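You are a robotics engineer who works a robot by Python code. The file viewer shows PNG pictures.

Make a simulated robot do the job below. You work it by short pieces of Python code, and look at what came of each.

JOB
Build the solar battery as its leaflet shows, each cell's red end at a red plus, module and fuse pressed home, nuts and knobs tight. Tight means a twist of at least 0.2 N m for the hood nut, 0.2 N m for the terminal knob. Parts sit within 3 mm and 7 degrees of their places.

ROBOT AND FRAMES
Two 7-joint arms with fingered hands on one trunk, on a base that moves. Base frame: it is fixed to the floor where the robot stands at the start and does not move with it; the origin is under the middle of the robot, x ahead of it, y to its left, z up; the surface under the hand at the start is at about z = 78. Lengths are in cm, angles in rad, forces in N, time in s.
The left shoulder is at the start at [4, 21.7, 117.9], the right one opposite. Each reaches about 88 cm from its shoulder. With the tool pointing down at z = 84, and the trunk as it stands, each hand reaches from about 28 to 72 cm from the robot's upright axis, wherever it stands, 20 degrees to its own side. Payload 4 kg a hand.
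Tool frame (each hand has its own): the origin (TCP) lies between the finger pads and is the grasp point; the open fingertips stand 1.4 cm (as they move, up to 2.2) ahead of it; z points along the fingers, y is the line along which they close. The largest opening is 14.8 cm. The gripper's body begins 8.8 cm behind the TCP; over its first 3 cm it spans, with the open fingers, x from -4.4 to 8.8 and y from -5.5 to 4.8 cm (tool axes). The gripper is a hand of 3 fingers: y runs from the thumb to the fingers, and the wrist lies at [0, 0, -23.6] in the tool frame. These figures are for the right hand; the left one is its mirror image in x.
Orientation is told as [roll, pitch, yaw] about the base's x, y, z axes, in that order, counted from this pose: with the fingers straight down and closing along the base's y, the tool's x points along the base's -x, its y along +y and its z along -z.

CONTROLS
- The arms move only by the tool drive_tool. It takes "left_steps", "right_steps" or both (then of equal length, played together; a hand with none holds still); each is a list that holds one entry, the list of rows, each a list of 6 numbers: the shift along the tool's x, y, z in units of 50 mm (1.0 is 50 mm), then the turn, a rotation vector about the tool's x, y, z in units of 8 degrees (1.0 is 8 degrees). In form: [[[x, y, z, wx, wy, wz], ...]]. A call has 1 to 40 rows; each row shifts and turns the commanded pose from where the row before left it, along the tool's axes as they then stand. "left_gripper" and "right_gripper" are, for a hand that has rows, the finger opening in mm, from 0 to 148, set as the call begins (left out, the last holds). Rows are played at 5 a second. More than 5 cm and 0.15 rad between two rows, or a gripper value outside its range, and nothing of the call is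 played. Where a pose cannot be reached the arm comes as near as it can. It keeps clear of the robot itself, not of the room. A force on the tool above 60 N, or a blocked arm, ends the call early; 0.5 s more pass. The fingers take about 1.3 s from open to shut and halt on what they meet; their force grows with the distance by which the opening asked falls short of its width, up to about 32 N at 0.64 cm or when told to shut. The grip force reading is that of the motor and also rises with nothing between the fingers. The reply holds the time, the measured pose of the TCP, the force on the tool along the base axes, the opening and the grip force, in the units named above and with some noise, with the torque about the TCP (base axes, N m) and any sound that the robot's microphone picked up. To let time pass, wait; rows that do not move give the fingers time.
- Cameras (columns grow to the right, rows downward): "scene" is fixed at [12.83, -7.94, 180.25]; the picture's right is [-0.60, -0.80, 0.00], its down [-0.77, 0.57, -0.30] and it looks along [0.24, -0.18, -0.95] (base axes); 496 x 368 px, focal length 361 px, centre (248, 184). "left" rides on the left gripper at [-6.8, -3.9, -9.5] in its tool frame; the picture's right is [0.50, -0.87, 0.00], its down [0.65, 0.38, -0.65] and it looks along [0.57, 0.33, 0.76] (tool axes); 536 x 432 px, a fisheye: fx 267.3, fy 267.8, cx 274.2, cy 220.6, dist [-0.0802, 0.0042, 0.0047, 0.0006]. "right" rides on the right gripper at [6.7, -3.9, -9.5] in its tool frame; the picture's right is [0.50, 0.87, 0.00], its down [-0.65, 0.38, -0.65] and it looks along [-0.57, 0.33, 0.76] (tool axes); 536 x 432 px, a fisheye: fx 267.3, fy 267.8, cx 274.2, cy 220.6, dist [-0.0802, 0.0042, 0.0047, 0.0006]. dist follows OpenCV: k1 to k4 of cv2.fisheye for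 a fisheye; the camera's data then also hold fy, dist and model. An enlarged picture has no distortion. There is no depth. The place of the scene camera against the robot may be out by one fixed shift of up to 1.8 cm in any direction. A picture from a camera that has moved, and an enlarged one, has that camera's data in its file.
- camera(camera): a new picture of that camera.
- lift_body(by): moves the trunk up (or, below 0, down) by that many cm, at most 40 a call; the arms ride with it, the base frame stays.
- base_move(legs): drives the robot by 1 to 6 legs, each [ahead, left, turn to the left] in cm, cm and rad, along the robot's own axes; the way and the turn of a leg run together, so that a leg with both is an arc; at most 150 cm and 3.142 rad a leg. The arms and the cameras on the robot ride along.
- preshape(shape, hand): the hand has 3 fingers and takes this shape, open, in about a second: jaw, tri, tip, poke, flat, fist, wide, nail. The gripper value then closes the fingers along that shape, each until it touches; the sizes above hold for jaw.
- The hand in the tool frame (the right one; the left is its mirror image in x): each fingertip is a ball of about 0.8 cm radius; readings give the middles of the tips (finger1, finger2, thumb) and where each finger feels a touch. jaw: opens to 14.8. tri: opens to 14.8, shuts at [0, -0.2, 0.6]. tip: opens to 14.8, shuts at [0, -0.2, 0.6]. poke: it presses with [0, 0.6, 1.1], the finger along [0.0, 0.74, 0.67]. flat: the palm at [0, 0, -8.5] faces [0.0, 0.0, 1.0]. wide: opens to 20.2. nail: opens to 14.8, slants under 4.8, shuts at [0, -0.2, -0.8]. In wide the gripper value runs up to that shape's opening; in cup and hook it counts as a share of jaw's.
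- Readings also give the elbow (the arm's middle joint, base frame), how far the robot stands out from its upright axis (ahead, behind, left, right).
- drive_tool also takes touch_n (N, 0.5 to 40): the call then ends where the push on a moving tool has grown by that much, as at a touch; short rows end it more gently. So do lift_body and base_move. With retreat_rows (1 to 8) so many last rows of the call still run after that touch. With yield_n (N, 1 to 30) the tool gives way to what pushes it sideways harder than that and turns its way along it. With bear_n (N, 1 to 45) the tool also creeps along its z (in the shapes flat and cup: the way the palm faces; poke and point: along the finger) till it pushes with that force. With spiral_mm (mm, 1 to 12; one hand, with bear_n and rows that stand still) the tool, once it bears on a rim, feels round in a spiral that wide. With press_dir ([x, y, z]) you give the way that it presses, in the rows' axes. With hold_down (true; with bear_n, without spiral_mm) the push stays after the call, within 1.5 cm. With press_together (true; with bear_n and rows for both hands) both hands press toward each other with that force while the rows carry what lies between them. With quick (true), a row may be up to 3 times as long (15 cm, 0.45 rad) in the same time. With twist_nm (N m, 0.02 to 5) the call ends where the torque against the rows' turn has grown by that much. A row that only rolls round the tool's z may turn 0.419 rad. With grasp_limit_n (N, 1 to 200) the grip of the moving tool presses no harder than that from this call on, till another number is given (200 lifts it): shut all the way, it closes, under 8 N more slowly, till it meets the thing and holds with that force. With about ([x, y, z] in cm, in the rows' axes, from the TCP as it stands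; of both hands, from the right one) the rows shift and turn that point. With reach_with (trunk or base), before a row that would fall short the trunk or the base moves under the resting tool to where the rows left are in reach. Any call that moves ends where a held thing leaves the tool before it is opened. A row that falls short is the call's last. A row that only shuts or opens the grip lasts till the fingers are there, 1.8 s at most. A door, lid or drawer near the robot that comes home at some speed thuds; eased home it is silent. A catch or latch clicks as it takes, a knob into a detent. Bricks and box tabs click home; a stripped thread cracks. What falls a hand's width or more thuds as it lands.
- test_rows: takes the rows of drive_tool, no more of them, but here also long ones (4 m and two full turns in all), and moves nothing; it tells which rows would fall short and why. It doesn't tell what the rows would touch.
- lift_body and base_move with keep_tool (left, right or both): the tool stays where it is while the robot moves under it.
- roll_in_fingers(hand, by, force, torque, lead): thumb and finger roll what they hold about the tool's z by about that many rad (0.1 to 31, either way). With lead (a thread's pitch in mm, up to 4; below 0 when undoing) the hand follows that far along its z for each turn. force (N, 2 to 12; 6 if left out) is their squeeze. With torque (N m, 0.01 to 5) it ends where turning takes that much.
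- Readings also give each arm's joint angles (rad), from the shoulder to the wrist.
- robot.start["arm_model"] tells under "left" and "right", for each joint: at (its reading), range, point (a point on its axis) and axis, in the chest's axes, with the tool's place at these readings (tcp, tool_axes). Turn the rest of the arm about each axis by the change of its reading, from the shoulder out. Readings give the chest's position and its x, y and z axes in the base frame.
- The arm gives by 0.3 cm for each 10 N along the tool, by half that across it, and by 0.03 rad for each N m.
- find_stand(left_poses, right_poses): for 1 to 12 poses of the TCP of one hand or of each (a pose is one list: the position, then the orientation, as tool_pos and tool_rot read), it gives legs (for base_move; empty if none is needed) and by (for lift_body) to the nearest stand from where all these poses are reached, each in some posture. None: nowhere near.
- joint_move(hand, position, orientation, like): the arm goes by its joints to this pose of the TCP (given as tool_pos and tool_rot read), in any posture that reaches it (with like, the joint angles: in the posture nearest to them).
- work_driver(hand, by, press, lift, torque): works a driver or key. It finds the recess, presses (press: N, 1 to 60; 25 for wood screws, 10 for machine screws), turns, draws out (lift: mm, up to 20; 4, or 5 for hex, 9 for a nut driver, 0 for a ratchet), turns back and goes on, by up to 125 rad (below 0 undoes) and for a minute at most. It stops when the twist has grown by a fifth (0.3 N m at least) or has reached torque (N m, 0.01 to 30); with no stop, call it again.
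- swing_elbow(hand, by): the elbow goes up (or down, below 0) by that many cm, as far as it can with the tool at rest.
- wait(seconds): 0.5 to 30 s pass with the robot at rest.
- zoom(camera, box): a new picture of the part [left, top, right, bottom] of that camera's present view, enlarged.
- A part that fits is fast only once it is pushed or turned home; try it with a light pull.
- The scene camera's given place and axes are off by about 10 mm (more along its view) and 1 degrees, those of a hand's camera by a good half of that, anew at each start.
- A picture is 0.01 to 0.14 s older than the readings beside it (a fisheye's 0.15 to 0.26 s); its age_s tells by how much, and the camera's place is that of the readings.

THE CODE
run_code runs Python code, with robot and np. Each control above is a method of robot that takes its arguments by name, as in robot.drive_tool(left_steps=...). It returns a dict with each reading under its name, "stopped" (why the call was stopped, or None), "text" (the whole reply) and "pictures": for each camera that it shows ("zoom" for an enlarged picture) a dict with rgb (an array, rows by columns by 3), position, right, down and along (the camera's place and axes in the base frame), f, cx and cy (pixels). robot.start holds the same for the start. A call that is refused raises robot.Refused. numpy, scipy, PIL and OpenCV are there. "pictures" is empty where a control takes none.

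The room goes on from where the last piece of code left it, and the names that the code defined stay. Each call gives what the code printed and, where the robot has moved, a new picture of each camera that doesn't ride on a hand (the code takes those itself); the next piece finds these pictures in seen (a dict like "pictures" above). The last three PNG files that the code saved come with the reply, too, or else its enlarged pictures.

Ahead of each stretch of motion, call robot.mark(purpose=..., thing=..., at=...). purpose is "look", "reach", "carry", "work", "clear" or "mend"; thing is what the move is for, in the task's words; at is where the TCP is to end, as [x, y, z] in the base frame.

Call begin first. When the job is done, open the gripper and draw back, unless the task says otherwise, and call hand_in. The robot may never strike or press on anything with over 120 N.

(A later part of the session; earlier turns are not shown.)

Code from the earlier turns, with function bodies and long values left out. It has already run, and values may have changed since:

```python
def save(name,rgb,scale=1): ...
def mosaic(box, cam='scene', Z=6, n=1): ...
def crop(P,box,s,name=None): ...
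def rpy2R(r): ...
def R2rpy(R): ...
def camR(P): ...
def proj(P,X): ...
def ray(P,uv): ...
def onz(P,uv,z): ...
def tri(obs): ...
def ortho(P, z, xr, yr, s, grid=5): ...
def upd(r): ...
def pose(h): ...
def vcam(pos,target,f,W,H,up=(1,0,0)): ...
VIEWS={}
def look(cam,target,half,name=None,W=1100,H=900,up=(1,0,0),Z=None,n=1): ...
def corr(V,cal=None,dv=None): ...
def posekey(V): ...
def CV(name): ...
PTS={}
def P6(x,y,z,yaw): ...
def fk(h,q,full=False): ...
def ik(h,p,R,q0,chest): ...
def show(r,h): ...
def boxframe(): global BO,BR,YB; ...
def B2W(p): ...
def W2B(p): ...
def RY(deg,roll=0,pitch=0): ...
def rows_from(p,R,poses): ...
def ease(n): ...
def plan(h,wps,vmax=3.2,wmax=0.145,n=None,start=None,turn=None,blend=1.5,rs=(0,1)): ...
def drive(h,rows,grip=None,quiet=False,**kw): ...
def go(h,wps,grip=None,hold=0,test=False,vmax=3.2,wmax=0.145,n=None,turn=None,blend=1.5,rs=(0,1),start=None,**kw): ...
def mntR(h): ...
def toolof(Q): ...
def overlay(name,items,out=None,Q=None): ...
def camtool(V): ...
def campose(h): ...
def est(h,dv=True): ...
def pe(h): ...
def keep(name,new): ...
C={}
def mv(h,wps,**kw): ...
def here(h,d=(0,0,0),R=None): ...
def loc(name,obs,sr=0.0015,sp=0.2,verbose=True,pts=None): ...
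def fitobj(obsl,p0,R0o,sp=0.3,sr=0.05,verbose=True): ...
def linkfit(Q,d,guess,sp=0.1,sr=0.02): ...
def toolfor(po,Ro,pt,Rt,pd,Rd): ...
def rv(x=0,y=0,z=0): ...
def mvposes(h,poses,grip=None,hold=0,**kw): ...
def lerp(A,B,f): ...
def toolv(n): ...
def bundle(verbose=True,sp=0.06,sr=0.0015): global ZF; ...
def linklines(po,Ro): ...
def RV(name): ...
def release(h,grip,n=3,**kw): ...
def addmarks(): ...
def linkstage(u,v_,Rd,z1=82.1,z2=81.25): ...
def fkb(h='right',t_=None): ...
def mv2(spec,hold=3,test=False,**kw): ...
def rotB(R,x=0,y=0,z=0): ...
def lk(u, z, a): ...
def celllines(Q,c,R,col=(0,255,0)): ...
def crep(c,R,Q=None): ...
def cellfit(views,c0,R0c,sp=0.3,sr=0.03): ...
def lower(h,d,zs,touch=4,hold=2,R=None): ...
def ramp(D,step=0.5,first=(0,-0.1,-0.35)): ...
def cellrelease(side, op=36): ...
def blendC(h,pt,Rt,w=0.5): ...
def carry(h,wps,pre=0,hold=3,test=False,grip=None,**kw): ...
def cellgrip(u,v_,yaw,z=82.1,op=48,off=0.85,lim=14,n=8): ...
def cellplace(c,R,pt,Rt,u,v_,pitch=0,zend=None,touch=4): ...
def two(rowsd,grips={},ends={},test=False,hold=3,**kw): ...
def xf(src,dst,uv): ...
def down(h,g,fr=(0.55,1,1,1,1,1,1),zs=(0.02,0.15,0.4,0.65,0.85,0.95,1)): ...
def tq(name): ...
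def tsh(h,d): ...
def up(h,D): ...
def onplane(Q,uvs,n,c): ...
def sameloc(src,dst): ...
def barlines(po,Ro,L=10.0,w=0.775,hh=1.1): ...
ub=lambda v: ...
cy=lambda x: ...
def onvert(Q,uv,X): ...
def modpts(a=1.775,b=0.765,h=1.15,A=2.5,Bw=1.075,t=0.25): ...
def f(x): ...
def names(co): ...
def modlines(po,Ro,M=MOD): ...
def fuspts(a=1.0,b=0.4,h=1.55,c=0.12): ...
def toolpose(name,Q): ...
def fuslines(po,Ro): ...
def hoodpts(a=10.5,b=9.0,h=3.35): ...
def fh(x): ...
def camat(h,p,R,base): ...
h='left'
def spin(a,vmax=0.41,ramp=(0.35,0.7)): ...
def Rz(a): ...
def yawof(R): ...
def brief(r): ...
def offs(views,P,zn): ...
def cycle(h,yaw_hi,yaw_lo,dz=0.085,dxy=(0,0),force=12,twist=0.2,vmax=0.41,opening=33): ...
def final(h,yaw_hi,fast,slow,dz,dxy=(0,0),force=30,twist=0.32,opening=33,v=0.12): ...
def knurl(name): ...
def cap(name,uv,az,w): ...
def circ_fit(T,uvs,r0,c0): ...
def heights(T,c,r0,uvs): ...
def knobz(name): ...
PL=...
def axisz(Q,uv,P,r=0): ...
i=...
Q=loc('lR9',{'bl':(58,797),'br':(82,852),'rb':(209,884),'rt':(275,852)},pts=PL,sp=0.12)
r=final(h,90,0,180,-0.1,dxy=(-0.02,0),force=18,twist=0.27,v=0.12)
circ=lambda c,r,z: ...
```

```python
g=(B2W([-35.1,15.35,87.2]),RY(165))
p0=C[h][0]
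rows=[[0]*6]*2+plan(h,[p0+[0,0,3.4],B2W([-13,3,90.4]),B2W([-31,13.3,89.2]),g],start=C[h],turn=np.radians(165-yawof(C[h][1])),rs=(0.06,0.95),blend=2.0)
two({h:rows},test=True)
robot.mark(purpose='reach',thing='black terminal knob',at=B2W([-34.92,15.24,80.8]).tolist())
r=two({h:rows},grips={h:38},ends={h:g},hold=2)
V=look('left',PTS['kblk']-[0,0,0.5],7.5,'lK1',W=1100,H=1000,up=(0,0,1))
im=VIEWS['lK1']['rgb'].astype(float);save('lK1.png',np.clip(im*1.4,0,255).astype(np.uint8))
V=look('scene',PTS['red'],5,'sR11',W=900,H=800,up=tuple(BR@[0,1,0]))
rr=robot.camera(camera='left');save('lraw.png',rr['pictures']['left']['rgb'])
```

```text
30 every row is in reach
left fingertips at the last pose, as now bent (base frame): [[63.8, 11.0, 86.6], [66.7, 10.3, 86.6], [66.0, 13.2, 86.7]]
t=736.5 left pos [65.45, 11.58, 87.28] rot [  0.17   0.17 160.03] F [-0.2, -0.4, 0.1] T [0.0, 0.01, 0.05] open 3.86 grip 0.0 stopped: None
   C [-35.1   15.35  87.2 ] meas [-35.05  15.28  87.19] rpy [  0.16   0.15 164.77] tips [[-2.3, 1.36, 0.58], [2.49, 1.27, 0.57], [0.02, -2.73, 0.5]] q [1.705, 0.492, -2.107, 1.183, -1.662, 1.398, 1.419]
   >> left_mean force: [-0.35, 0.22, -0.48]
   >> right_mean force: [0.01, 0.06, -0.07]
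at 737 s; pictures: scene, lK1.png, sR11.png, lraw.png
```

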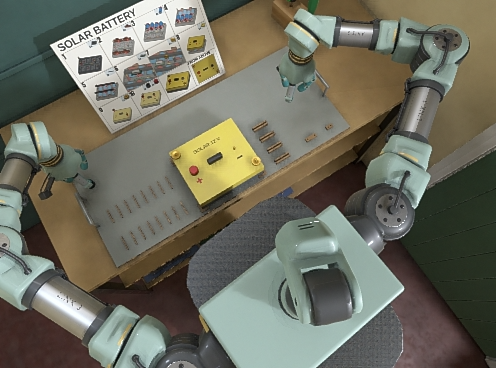

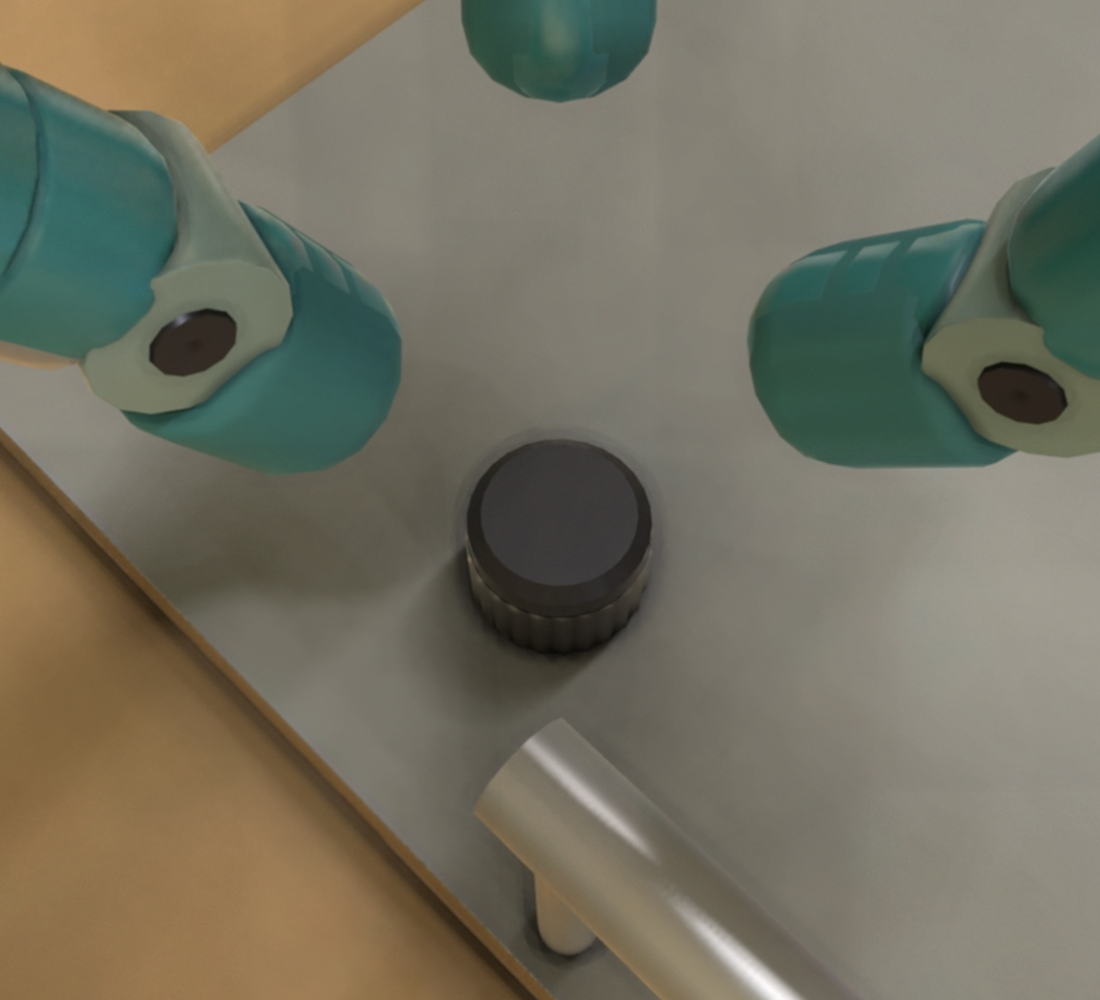

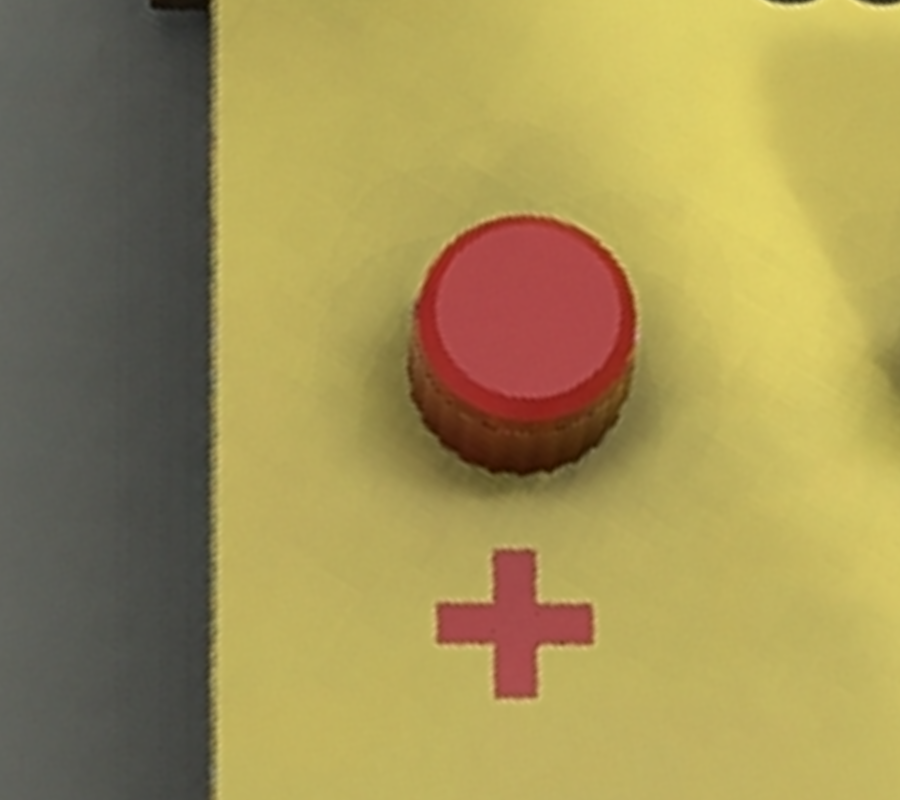

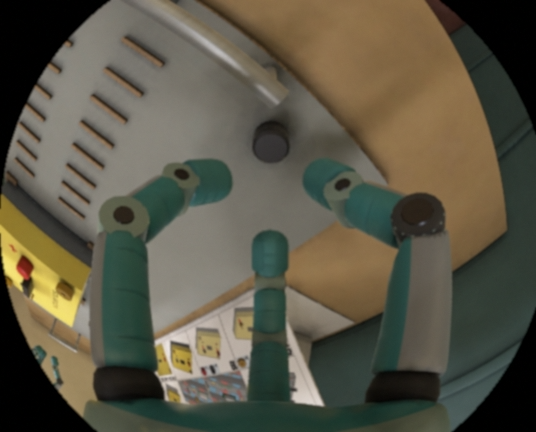

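```python
T=camtool(VIEWS['lK1']);c,res=circ_fit(T,[(467,524),(652,522),(559,439),(560,604)],1.25,[0,0,6.4]);print(c,res)
print(onz(T,[(559,512)],6.3),'bar end',onz(T,[(478,808),(562,720)],2.2))
e=est(h,dv=False);kt=onz(T,[(559,512)],c[2]-0.2)[0]
kp=e[0]+e[1]@(kt-[0.06,-0.1,0]);print(W2B(kp),W2B(e[0]))
g=(np.r_[kp[:2]+0.5*(C[h][0]-e[0])[:2],80.72],RY(165))
rows=down(h,g,fr=(0.4,0.8,1,1,1,1,1,1,1,1,1,1,1,1),zs=np.r_[0.03,np.linspace(0.1,0.93,11),0.985,1])
r=two({h:rows},ends={h:g},hold=2,touch_n=4)
V=look('left',PTS['kblk']-[0,0,0.7],3.6,'lK2',W=1100,H=1000,up=(0,0,1))
```

```text
[-0.076 -0.314  6.766] [ 0.007  0.007 -0.006 -0.007]
[[-0.178 -0.382  6.3  ]] bar end [[-4.016 -3.503  2.2  ]
 [-3.709 -2.46   2.2  ]]
[-35.269  15.229  80.619] [-35.05   15.282  87.186]
t=740.1 left pos [65.39, 11.82, 80.62] rot [  0.17   0.17 160.03] F [-0.4, -0.3, -0.3] T [0.01, 0.01, 0.01] open 3.86 grip 0.1 stopped: None
   C [-35.29  15.26  80.72] meas [-35.29  15.29  80.59] rpy [  0.12   0.16 164.74] tips [[-2.3, 1.36, 0.58], [2.49, 1.27, 0.57], [0.02, -2.73, 0.5]] q [1.574, 0.469, -2.094, 1.108, -1.679, 1.299, 1.431]
   >> left_mean force: [0.07, -0.38, 0.0]
   >> right_mean force: [-0.16, 0.18, -0.24]
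at 740 s; pictures: scene, lK2.png
```

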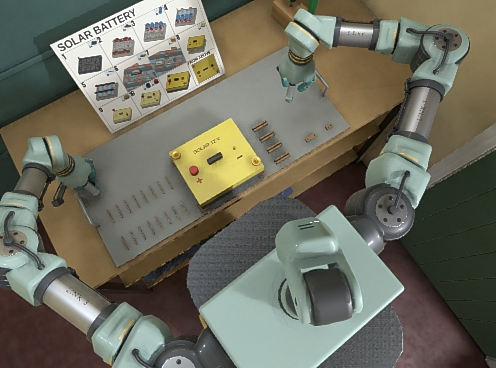

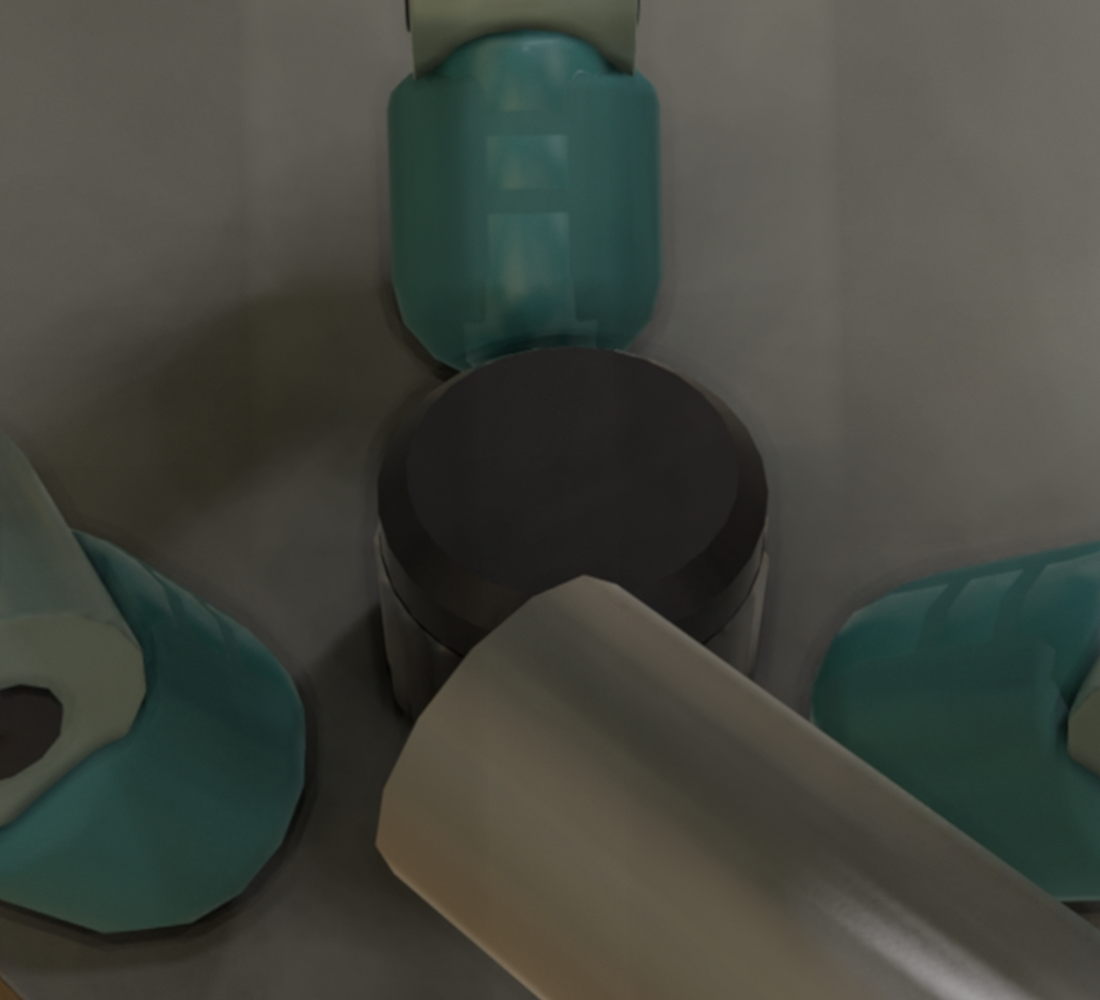

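```python
r=mvposes(h,[C[h]]*3,grip=0,grasp_limit_n=10)
assert 1.8<r['left_opening']<2.5 and all(t!='-' and t is not None for t in r['left_touch'])
p0=C[h][0]
for yaw in (225,215,210,205,200):
    g=(PTS['blk']+BR@[-0.05,0.12,0]+[0,0,3.6],RY(yaw))
    rows=plan(h,[p0+[0,0,6.5],B2W([-26,12,90.8]),B2W([1,1.9,90.9]),g],start=C[h],blend=2.5,vmax=3.0,rs=(0.25,1))
    t=robot.test_rows(left_steps=[rows+rows_from(*g,[(g[0]-[0,0,3.0],g[1])])])['text'];print(yaw,len(rows),t[:200].split('\n')[0])
```

```text
t=741.7 left pos [65.38, 11.82, 80.61] rot [  0.17   0.17 160.03] F [-0.6, 0.1, 0.4] T [0.03, -0.02, 0.02] open 2.06 grip 10.0 stopped: None
   >> left_mean force: [-0.16, 0.18, 0.2]
   >> left_touch: [[-1.25, 0.65, 0.64], [0.95, 0.6, 0.69], [0.06, -1.07, 0.59]]
   >> right_mean force: [-0.03, 0.09, -0.05]
   C [-35.29  15.26  80.72] meas [-35.29  15.28  80.57] rpy [  0.12   0.16 164.73] tips [[-1.76, 0.9, 0.54], [1.49, 0.81, 0.57], [-0.02, -1.86, 0.61]]
225 20 every row is in reach
215 20 every row is in reach
210 20 every row is in reach
205 20 every row is in reach
200 20 every row is in reach
at 742 s; pictures: scene
```

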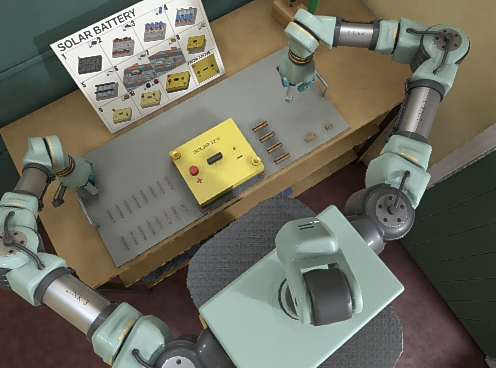

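```python
ok=225
for yaw in (232,240,250,260,270):
    g=(PTS['blk']+BR@[-0.05,0.12,0]+[0,0,3.6],RY(yaw))
    rows=plan(h,[p0+[0,0,6.5],B2W([-26,12,90.8]),B2W([1,1.9,90.9]),g],start=C[h],blend=2.5,vmax=3.0,rs=(0.25,1))
    t=robot.test_rows(left_steps=[rows+rows_from(*g,[(g[0]-[0,0,3.0],g[1])])])['text'];print(yaw,len(rows),t[:200].split('\n')[0])
    if t.startswith('every'): ok=yaw
YH=max(220,ok-10);print(YH)
g=(PTS['blk']+BR@[-0.05,0.12,0]+[0,0,3.6],RY(YH))
rows=plan(h,[p0+[0,0,6.5],B2W([-26,12,90.8]),B2W([1,1.9,90.9]),g],start=C[h],blend=2.5,vmax=2.8,rs=(0.25,1))
robot.mark(purpose='carry',thing='black terminal knob',at=(PTS['blk']+[0,0,1.1]).tolist())
r=two({h:rows},ends={h:g})
print([l for l in r['text'].split('\n') if 'allow' in l or 'elbow' in l])
V=look('left',PTS['blk']+[0,0,1.0],3.8,'lK4',W=1100,H=1000,up=(0,0,1))
V=look('right',PTS['blk']+[0,0,1.2],5,'rK4',W=1000,H=900,up=(0,0,1))
V=look('left',B2W([5,-1,85.5]),13,'lK4w',W=1200,H=1000,up=(0,0,1))
```

```text
232 20 every row is in reach
240 20 left hand would fall short: row 18, 19, 21 (row 18: joint 5, 7 at its end (1 is at the shoulder); short by 0.7 cm and 0.017 rad; another posture of the arm reaches the last pose; with reach_with the r
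250 20 left hand would fall short: row 17, 18, 19, 21 (row 17: joint 5, 7 at its end (1 is at the shoulder); short by 1.0 cm and 0.052 rad; another posture of the arm reaches the last pose; with reach_with t
260 20 left hand would fall short: row 16, 17, 18, 19, 20 (row 16: joint 5, 7 at its end (1 is at the shoulder); short by 0.8 cm and 0.035 rad; another posture of the arm reaches the last pose; with reach_wi
270 20 left hand would fall short: row 16, 17, 18, 19, 20 (row 16: joint 5, 7 at its end (1 is at the shoulder); short by 2.8 cm and 0.14 rad; another posture of the arm reaches the last pose; with reach_wit
222
t=747.0 left pos [46.75, -28.08, 90.05] rot [   0.17   -0.06 -142.95] F [0.0, -0.6, -0.6] T [0.0, 0.02, -0.03] open 2.0 grip 10.0 stopped: None
   C [ 6.1   0.12 90.04] meas [ 6.11 -0.1  89.99] rpy [   0.15   -0.1  -138.24] tips [[-1.63, 1.03, 0.6], [1.48, 0.84, 0.56], [-0.02, -1.86, 0.61]] q [1.335, -0.176, -1.408, 1.435, -2.583, 2.15, 3.035]
   >> left_mean force: [-0.1, 0.3, -0.38]
   >> left_touch: [[-1.15, 0.66, 0.54], [1.03, 0.61, 0.55], [0.02, -1.18, 0.59]]
   >> right_mean force: [0.11, -0.17, -0.06]
['left_elbow: [43.33, -0.57, 110.23]', 'right_elbow: [26.29, -66.42, 120.22]', "left joints allow a turn about the tool's z of: [6.283, -0.175]"]
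at 747 s; pictures: scene, lK4.png, rK4.png, lK4w.png
```

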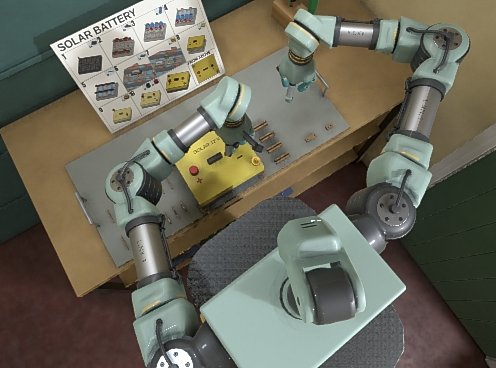

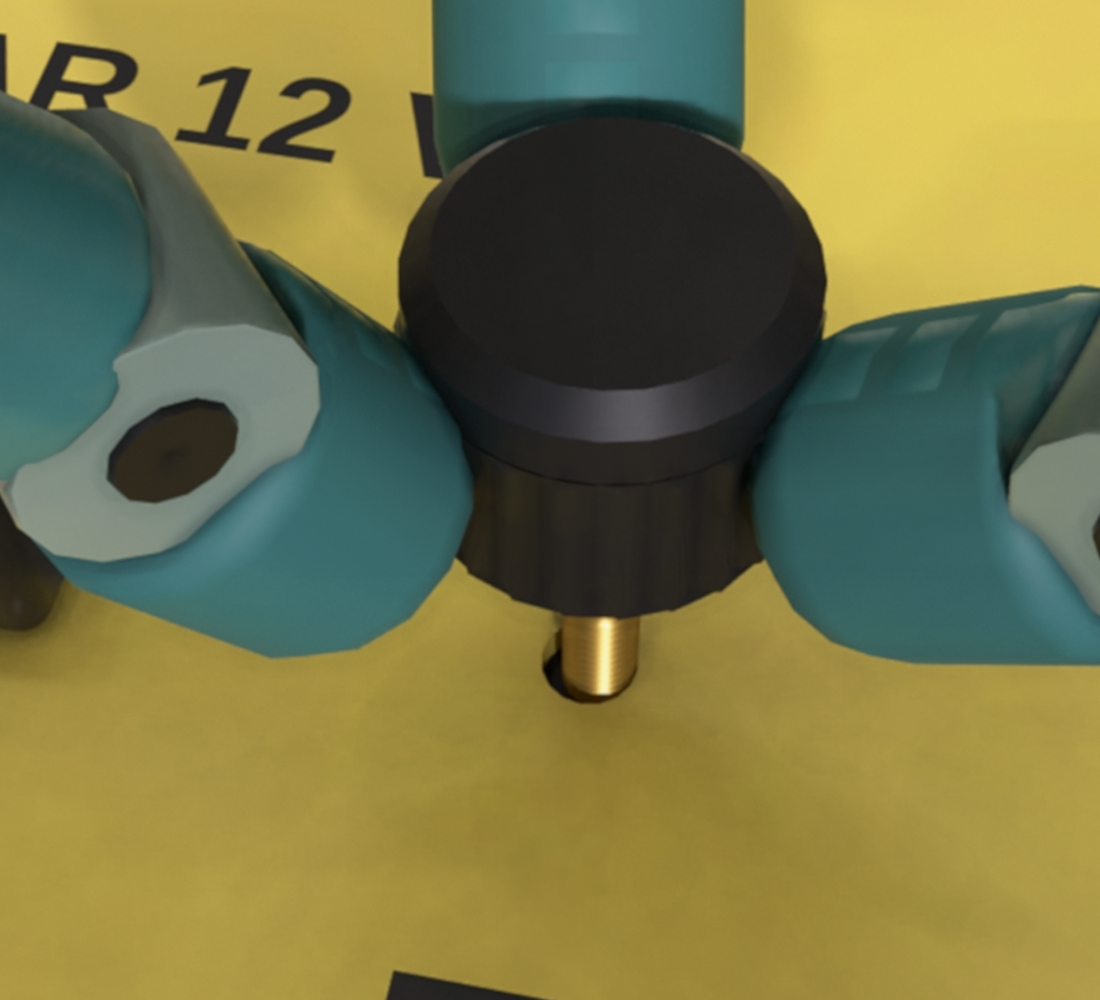

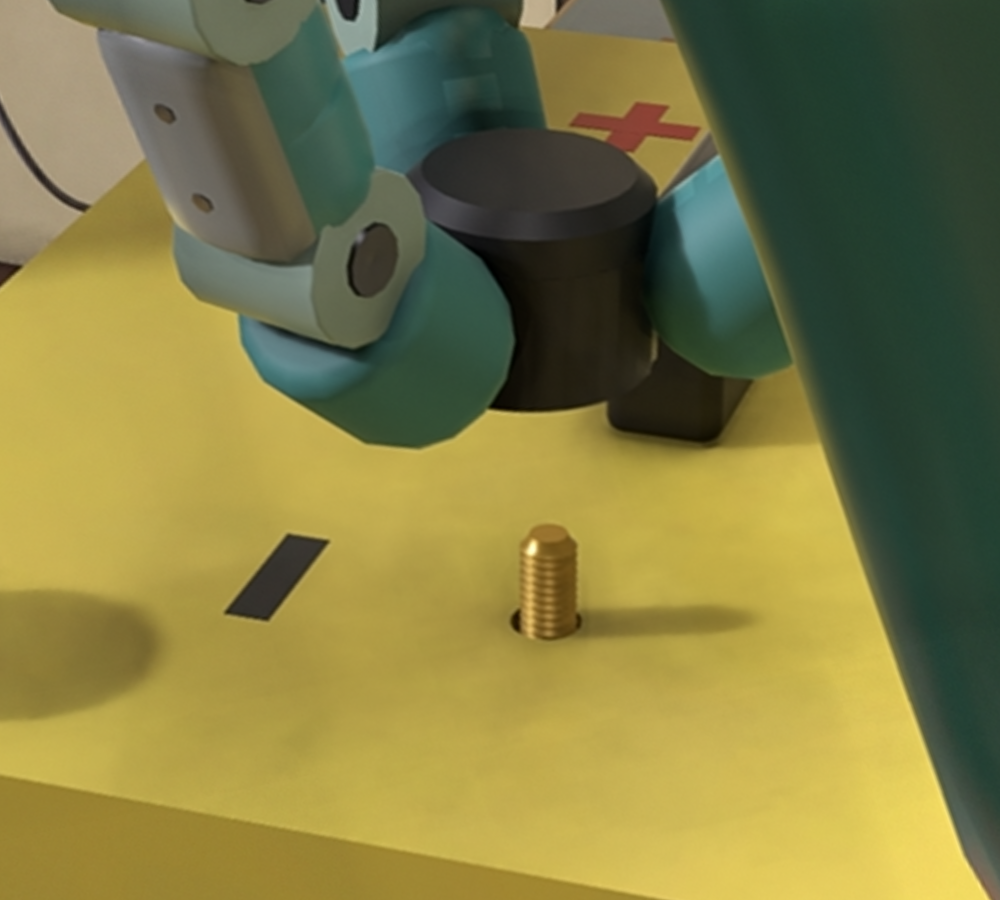

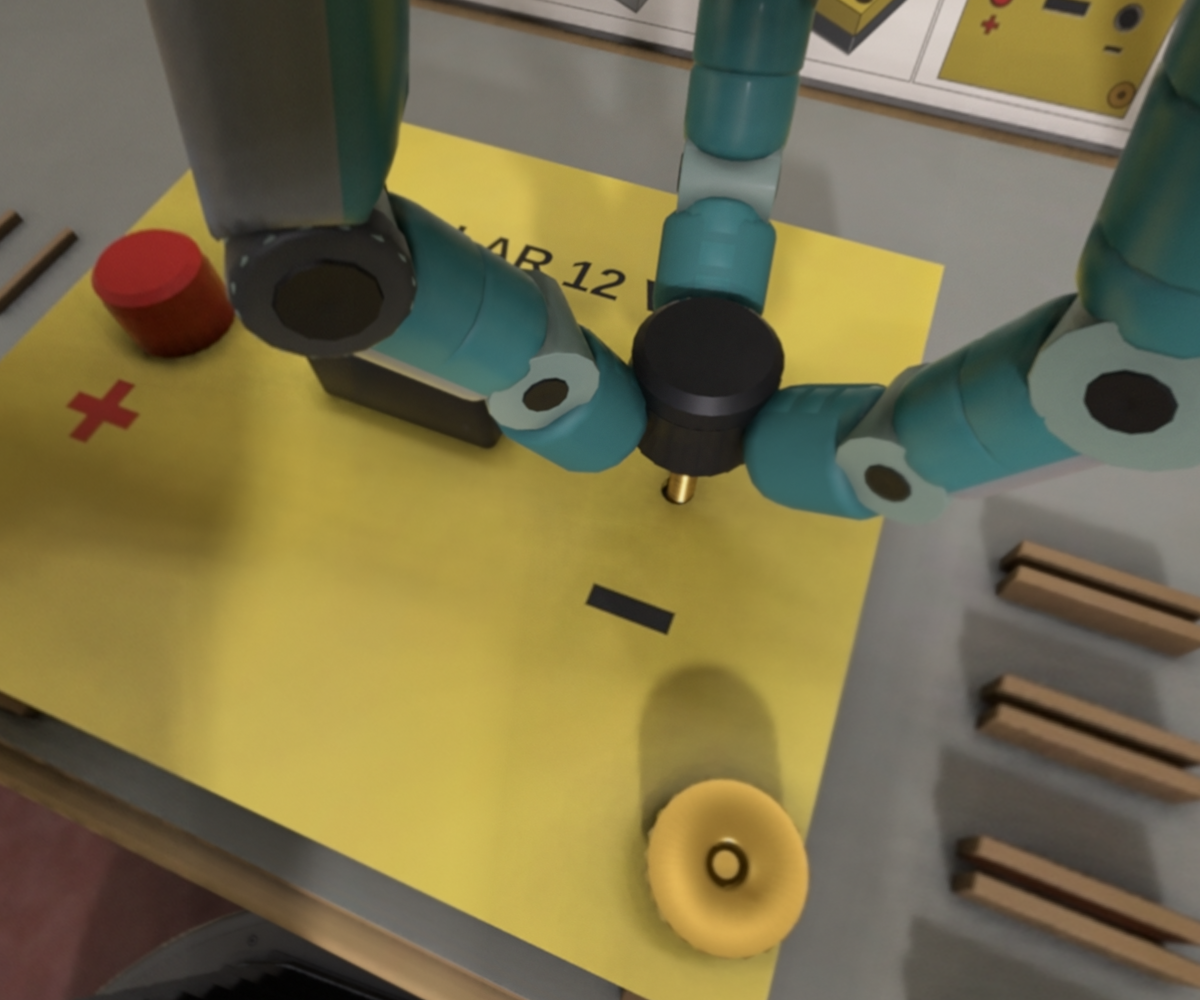

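```python
QL=CV('lK4');QR=CV('rK4')
o=offs([(QL,[(600,625),(599,667)],(613,250)),(QR,[(548,533),(549,625)],(530,169))],PTS['blk'],0);print(o)
T=camtool(VIEWS['lK4']);c,res=circ_fit(T,[(398,280),(826,280),(612,441)],1.25,[0,0,0.2]);print(c,heights(T,c,[1.29],[(610,617)]))
print('knob top z',axisz(QR,(530,169),PTS['blk'])-axisz(QR,(548,533),PTS['blk'])+86.44)
assert np.linalg.norm(o)<0.4
A=C[h];off=-BR@o*0.85
poses=[(A[0]+off*f+[0,0,-dz],A[1]) for f,dz in [(0.8,0.4),(1,0.85),(1,1.3),(1,1.6),(1,1.8),(1,2.0),(1,2.17),(1,2.32),(1,2.45),(1,2.57),(1,2.69),(1,2.8),(1,2.91),(1,3.02)]]
r=mvposes(h,poses,touch_n=4,hold=1)
V=look('left',PTS['blk']+[0,0,0.3],3.8,'lK5',W=1100,H=1000,up=(0,0,1))
V=look('right',PTS['blk']+[0,0,0.3],4,'rK5',W=1000,H=900,up=(0,0,1))
```

```text
lateral [-0.01   0.194] dirs [[-0.99, -0.16], [0.31, -0.95]]
[ 0.041 -0.191  0.   ]
[-0.006 -0.031  0.034] [1.86]
knob top z 90.45978368378772
t=750.3 left pos [46.71, -28.13, 87.42] rot [   0.17   -0.06 -142.95] F [-0.9, 2.5, 1.2] T [0.03, -0.04, 0.01] open 2.05 grip 10.1 stopped: stopped in row 14 (left hand): the force on the tool changed by as much as was asked; the commanded pose now lies on the row's line, as far along as the tool got
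   >> left_touch: [[-1.22, 0.73, 0.61], [1.04, 0.67, 0.58], [-0.03, -1.15, 0.52]]
   C [ 6.07  0.09 87.34] meas [ 6.07  0.09 87.34] rpy [   0.08   -0.06 -138.22] tips [[-1.63, 0.99, 0.65], [1.51, 0.79, 0.56], [-0.02, -1.86, 0.61]]
at 750 s; pictures: scene, lK5.png, rK5.png
```

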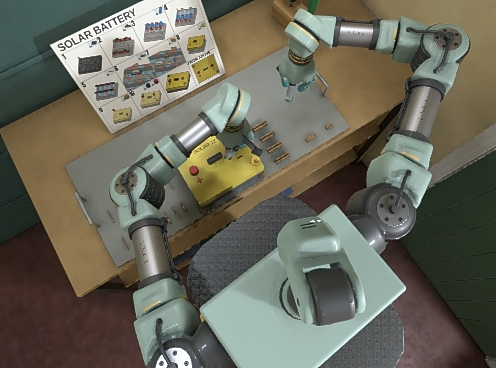

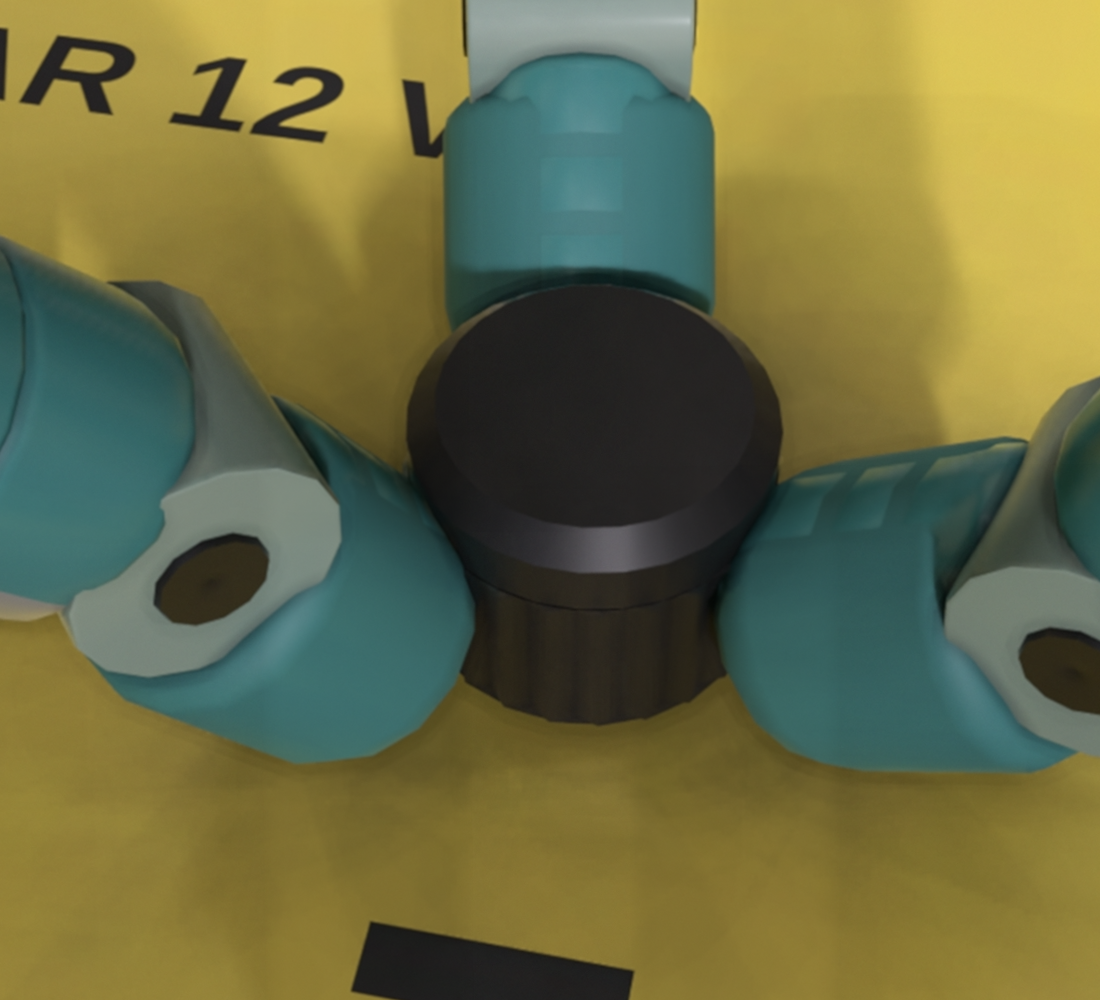

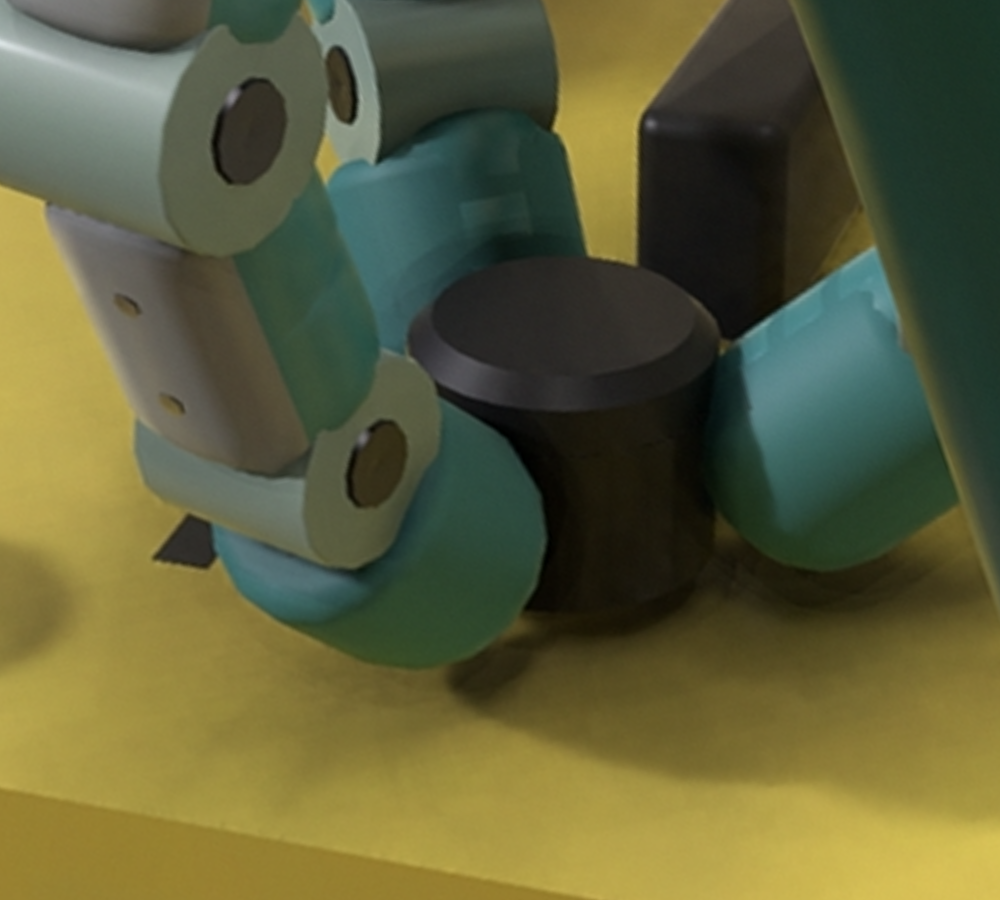

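```python
robot.mark(purpose='work',thing='black terminal knob',at=(C[h][0]-[0,0,0.25]).tolist())
CUR='blk'
g=(C[h][0]+[0,0.04,0],RY(yawof(C[h][1])))
a=np.radians(132);rows=rows_from(*C[h],[g])+spin(a)
r=two({h:rows},ends={h:(g[0],g[1]@Rz(a))},hold=0,bear_n=2.5,twist_nm=0.18)
brief(r)
knobz('lK6')
V=look('right',PTS['blk']+[0,0,0.3],4,'rK6',W=1000,H=900,up=(0,0,1))
V=look('scene',PTS['blk']+[-1.5,0,0.3],6,'sK6',W=1000,H=900,up=tuple(BR@[0,1,0]))
```

```text
t=752.9 left pos [46.81, -28.22, 87.37] rot [ 0.06  0.06 85.08] F [0.4, -2.4, 1.5] T [-0.03, 0.01, 0.04] open 1.98 grip 9.6 stopped: None
   C [ 6.03  0.08 87.34] meas [ 6.12  0.14 87.37] rpy [ 0.08  0.05 89.82] tips [[-1.53, 1.05, 0.6], [1.52, 0.9, 0.6], [-0.02, -1.86, 0.61]] q [1.518, -0.18, -1.73, 1.405, -2.114, 1.693, 0.986]
   >> left_touch: [[-1.13, 0.65, 0.6], [1.06, 0.67, 0.64], [0.05, -1.24, 0.55]]
time_s: 752.9
left_tool_pos: [46.81, -28.22, 87.37]
left_tool_rot: [0.001, 0.001, 1.485]
left_force: [0.4, -2.4, 1.5]
left_wrist_torque: [-0.03, 0.01, 0.04]
left_opening: 1.98
left_finger_force: 9.6
left_fingertips: [[-1.53, 1.05, 0.6], [1.52, 0.9, 0.6], [-0.02, -1.86, 0.61]]
left_touch: [[-1.13, 0.65, 0.6], [1.06, 0.67, 0.64], [0.05, -1.24, 0.55]]
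left_joint angles: [1.518, -0.18, -1.73, 1.405, -2.114, 1.693, 0.986]
left joints allow a turn about the tool's z of: [4.014, -2.443]
at 753 s; pictures: scene, lK6.png, rK6.png, sK6.png
```

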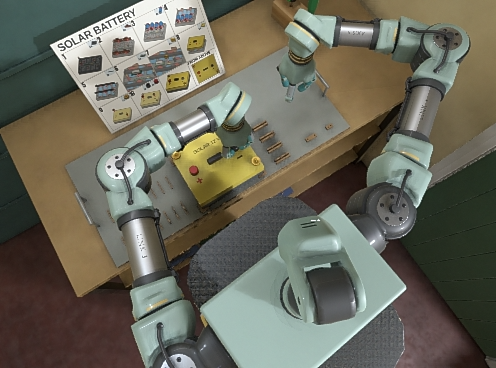

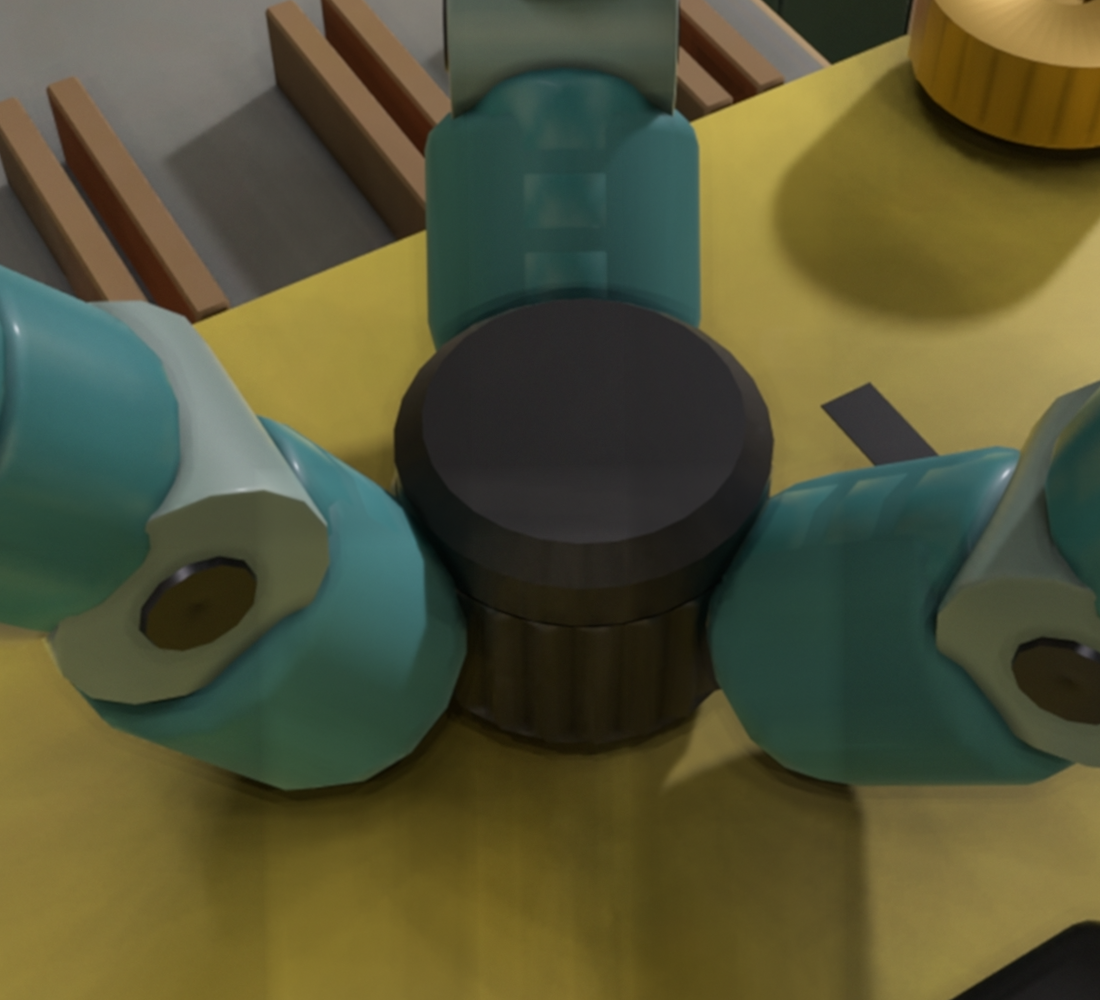

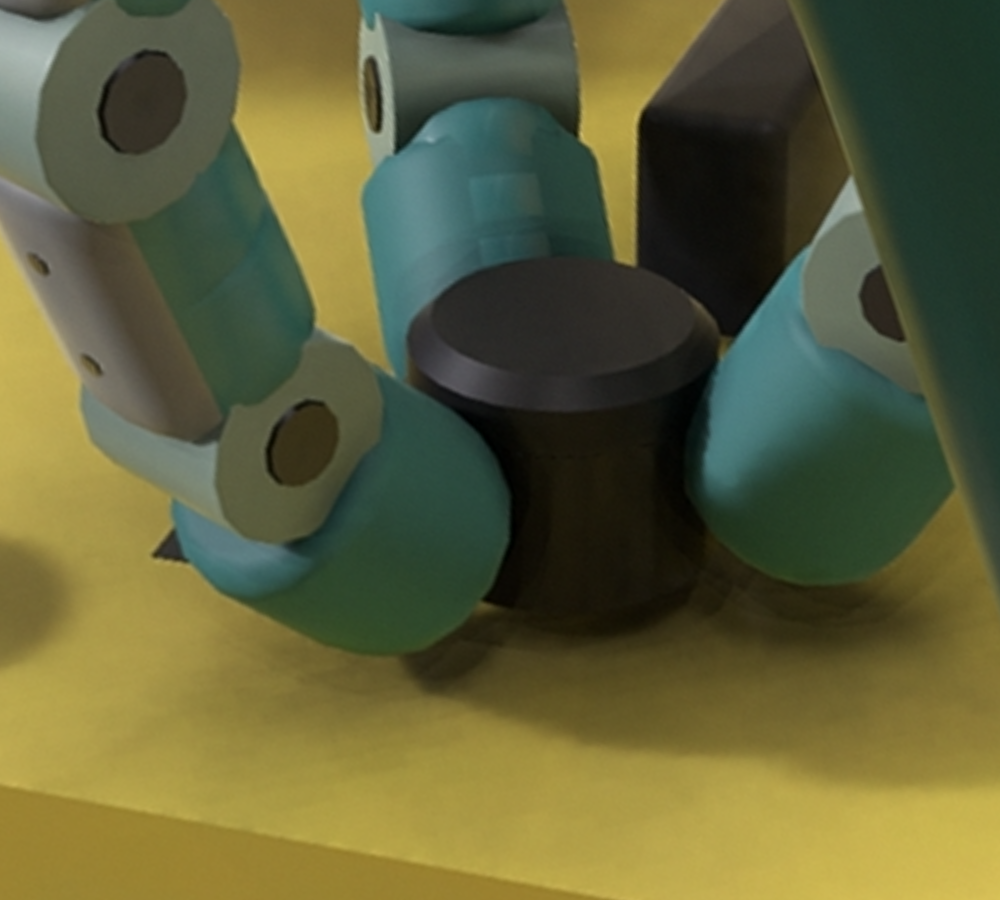

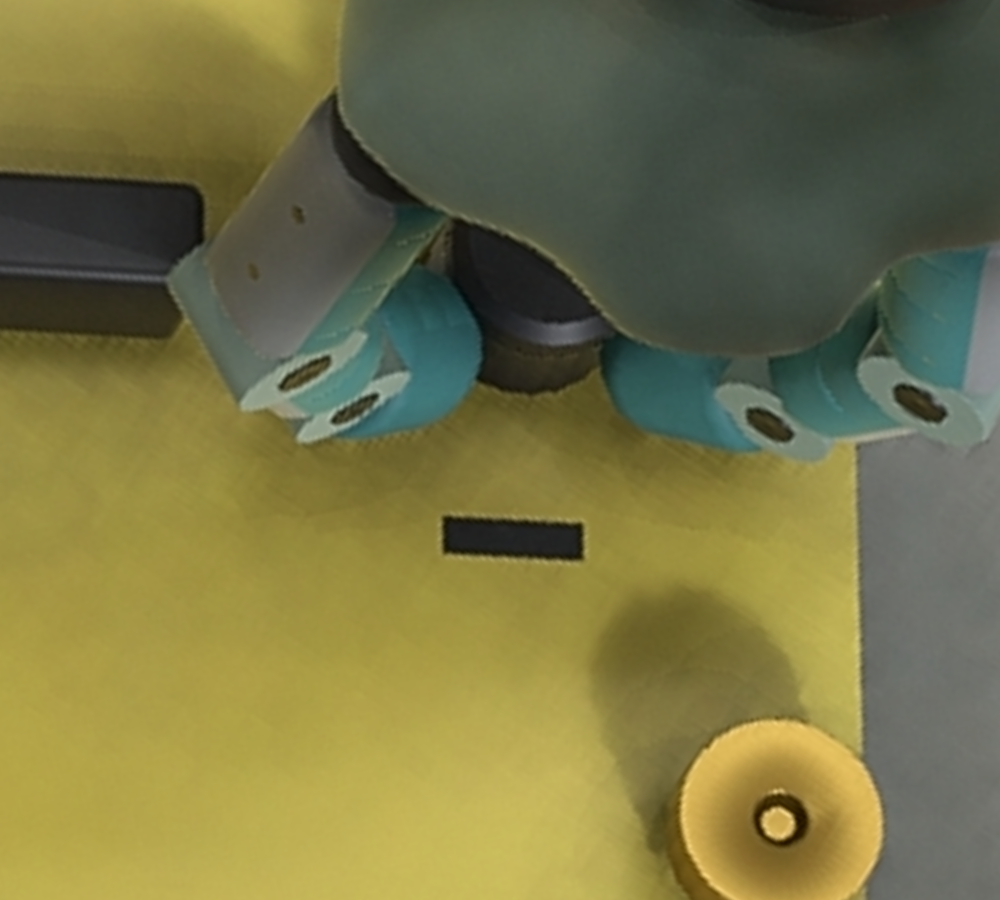

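```python
def ktop(name):
    V=look('right',PTS['blk']+[0,0,0.3],4,name,W=1000,H=900,up=(0,0,1));return V
def edge(name):
    im=VIEWS[name]['rgb'].astype(float).mean(2);p=im[:,555:575].mean(1);g=np.gradient(np.convolve(p,np.ones(3)/3,'same'))
    i=370+np.argmin(g[370:480]);w=-g[i-3:i+4].clip(max=0);y=(np.arange(i-3,i+4)*w).sum()/w.sum()
    q=im[60:200,625:660].mean(0);return round(y,1)
C[h]=(np.r_[C[h][0][:2],87.32],C[h][1])
print(edge('rK5'),edge('rK6'))
for i in range(3):
    r=cycle(h,222,90,dz=0.01,dxy=(0,-0.03) if i==0 else (0,0),force=16,twist=0.15,opening=32)
    ktop('rK7');print('edge',edge('rK7'))
    if r['stopped']: break
```

```text
410.9 411.1
t=756.2 left pos [46.68, -28.09, 87.31] rot [  -0.17    0.   -142.67] F [-0.4, 0.5, 1.0] T [0.03, -0.02, -0.01] open 3.15 grip 0.1 stopped: None
   C [ 6.06  0.09 87.31] meas [ 6.05 -0.04 87.3 ] rpy [  -0.17    0.02 -137.9 ] tips [[-2.12, 1.26, 0.54], [2.11, 1.21, 0.58], [0.01, -2.41, 0.53]] q [1.279, -0.178, -1.422, 1.41, -2.625, 2.126, 3.03]
t=759.5 left pos [46.83, -28.12, 87.37] rot [ 0.   -0.23 84.97] F [-1.1, -2.7, -0.1] T [-0.02, 0.01, 0.0] open 2.21 grip 16.2 stopped: None
   C [ 6.06  0.09 87.31] meas [ 6.05  0.11 87.29] rpy [-0.   -0.15 89.72] tips [[-1.49, 0.94, 0.54], [1.57, 0.93, 0.54], [0.03, -1.72, 0.49]] q [1.499, -0.176, -1.712, 1.405, -2.15, 1.721, 0.972]
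   >> left_touch: [[-0.99, 0.71, 0.52], [1.17, 0.54, 0.51], [0.03, -1.26, 0.47]]
edge 412.3
t=762.8 left pos [46.91, -28.33, 87.3] rot [  -0.06    0.23 -142.9 ] F [0.4, 0.4, 1.2] T [0.01, -0.02, -0.04] open 3.23 grip 0.2 stopped: None
   C [ 6.06  0.09 87.3 ] meas [ 6.18  0.19 87.25] rpy [  -0.03    0.21 -138.17] tips [[-1.99, 1.2, 0.6], [1.99, 1.1, 0.62], [-0.03, -2.35, 0.64]] q [1.285, -0.182, -1.435, 1.401, -2.608, 2.103, 3.037]
t=766.0 left pos [46.7, -28.21, 87.24] rot [ 0.17 -0.11 85.03] F [-2.6, -1.1, -0.4] T [0.0, 0.04, 0.04] open 2.32 grip 16.1 stopped: None
   C [ 6.06  0.09 87.3 ] meas [ 6.07  0.   87.16] rpy [ 0.07 -0.12 89.71] tips [[-1.48, 1.02, 0.45], [1.45, 0.95, 0.49], [0.05, -1.85, 0.53]] q [1.508, -0.182, -1.721, 1.405, -2.133, 1.707, 0.981]
   >> left_touch: [[-1.09, 0.6, 0.45], [1.1, 0.57, 0.47], [-0.07, -1.38, 0.52]]
edge 421.0
t=769.2 left pos [46.9, -28.25, 87.35] rot [   0.23    0.06 -142.72] F [-0.4, -1.5, 1.2] T [-0.01, -0.02, 0.01] open 3.41 grip 0.0 stopped: None
   C [ 6.06  0.09 87.29] meas [ 6.1   0.07 87.15] rpy [   0.23    0.05 -137.95] tips [[-1.94, 1.24, 0.49], [2.1, 1.21, 0.56], [0.0, -2.43, 0.53]] q [1.274, -0.176, -1.424, 1.41, -2.625, 2.112, 3.035]
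t=772.2 left pos [46.85, -28.28, 87.17] rot [ 0.17 -0.17 85.43] F [-1.8, 1.4, -0.2] T [-0.02, 0.04, 0.02] open 2.3 grip 16.3 stopped: None
   C [ 6.06  0.09 87.29] meas [ 6.25  0.16 87.13] rpy [ 0.14 -0.21 90.23] tips [[-1.54, 0.89, 0.48], [1.55, 0.9, 0.5], [-0.06, -1.83, 0.55]] q [1.496, -0.182, -1.716, 1.398, -2.149, 1.719, 0.981]
   >> left_touch: [[-1.17, 0.57, 0.56], [1.08, 0.73, 0.44], [-0.04, -1.12, 0.48]]
edge 426.0
at 772 s; pictures: scene, rK7.png
```

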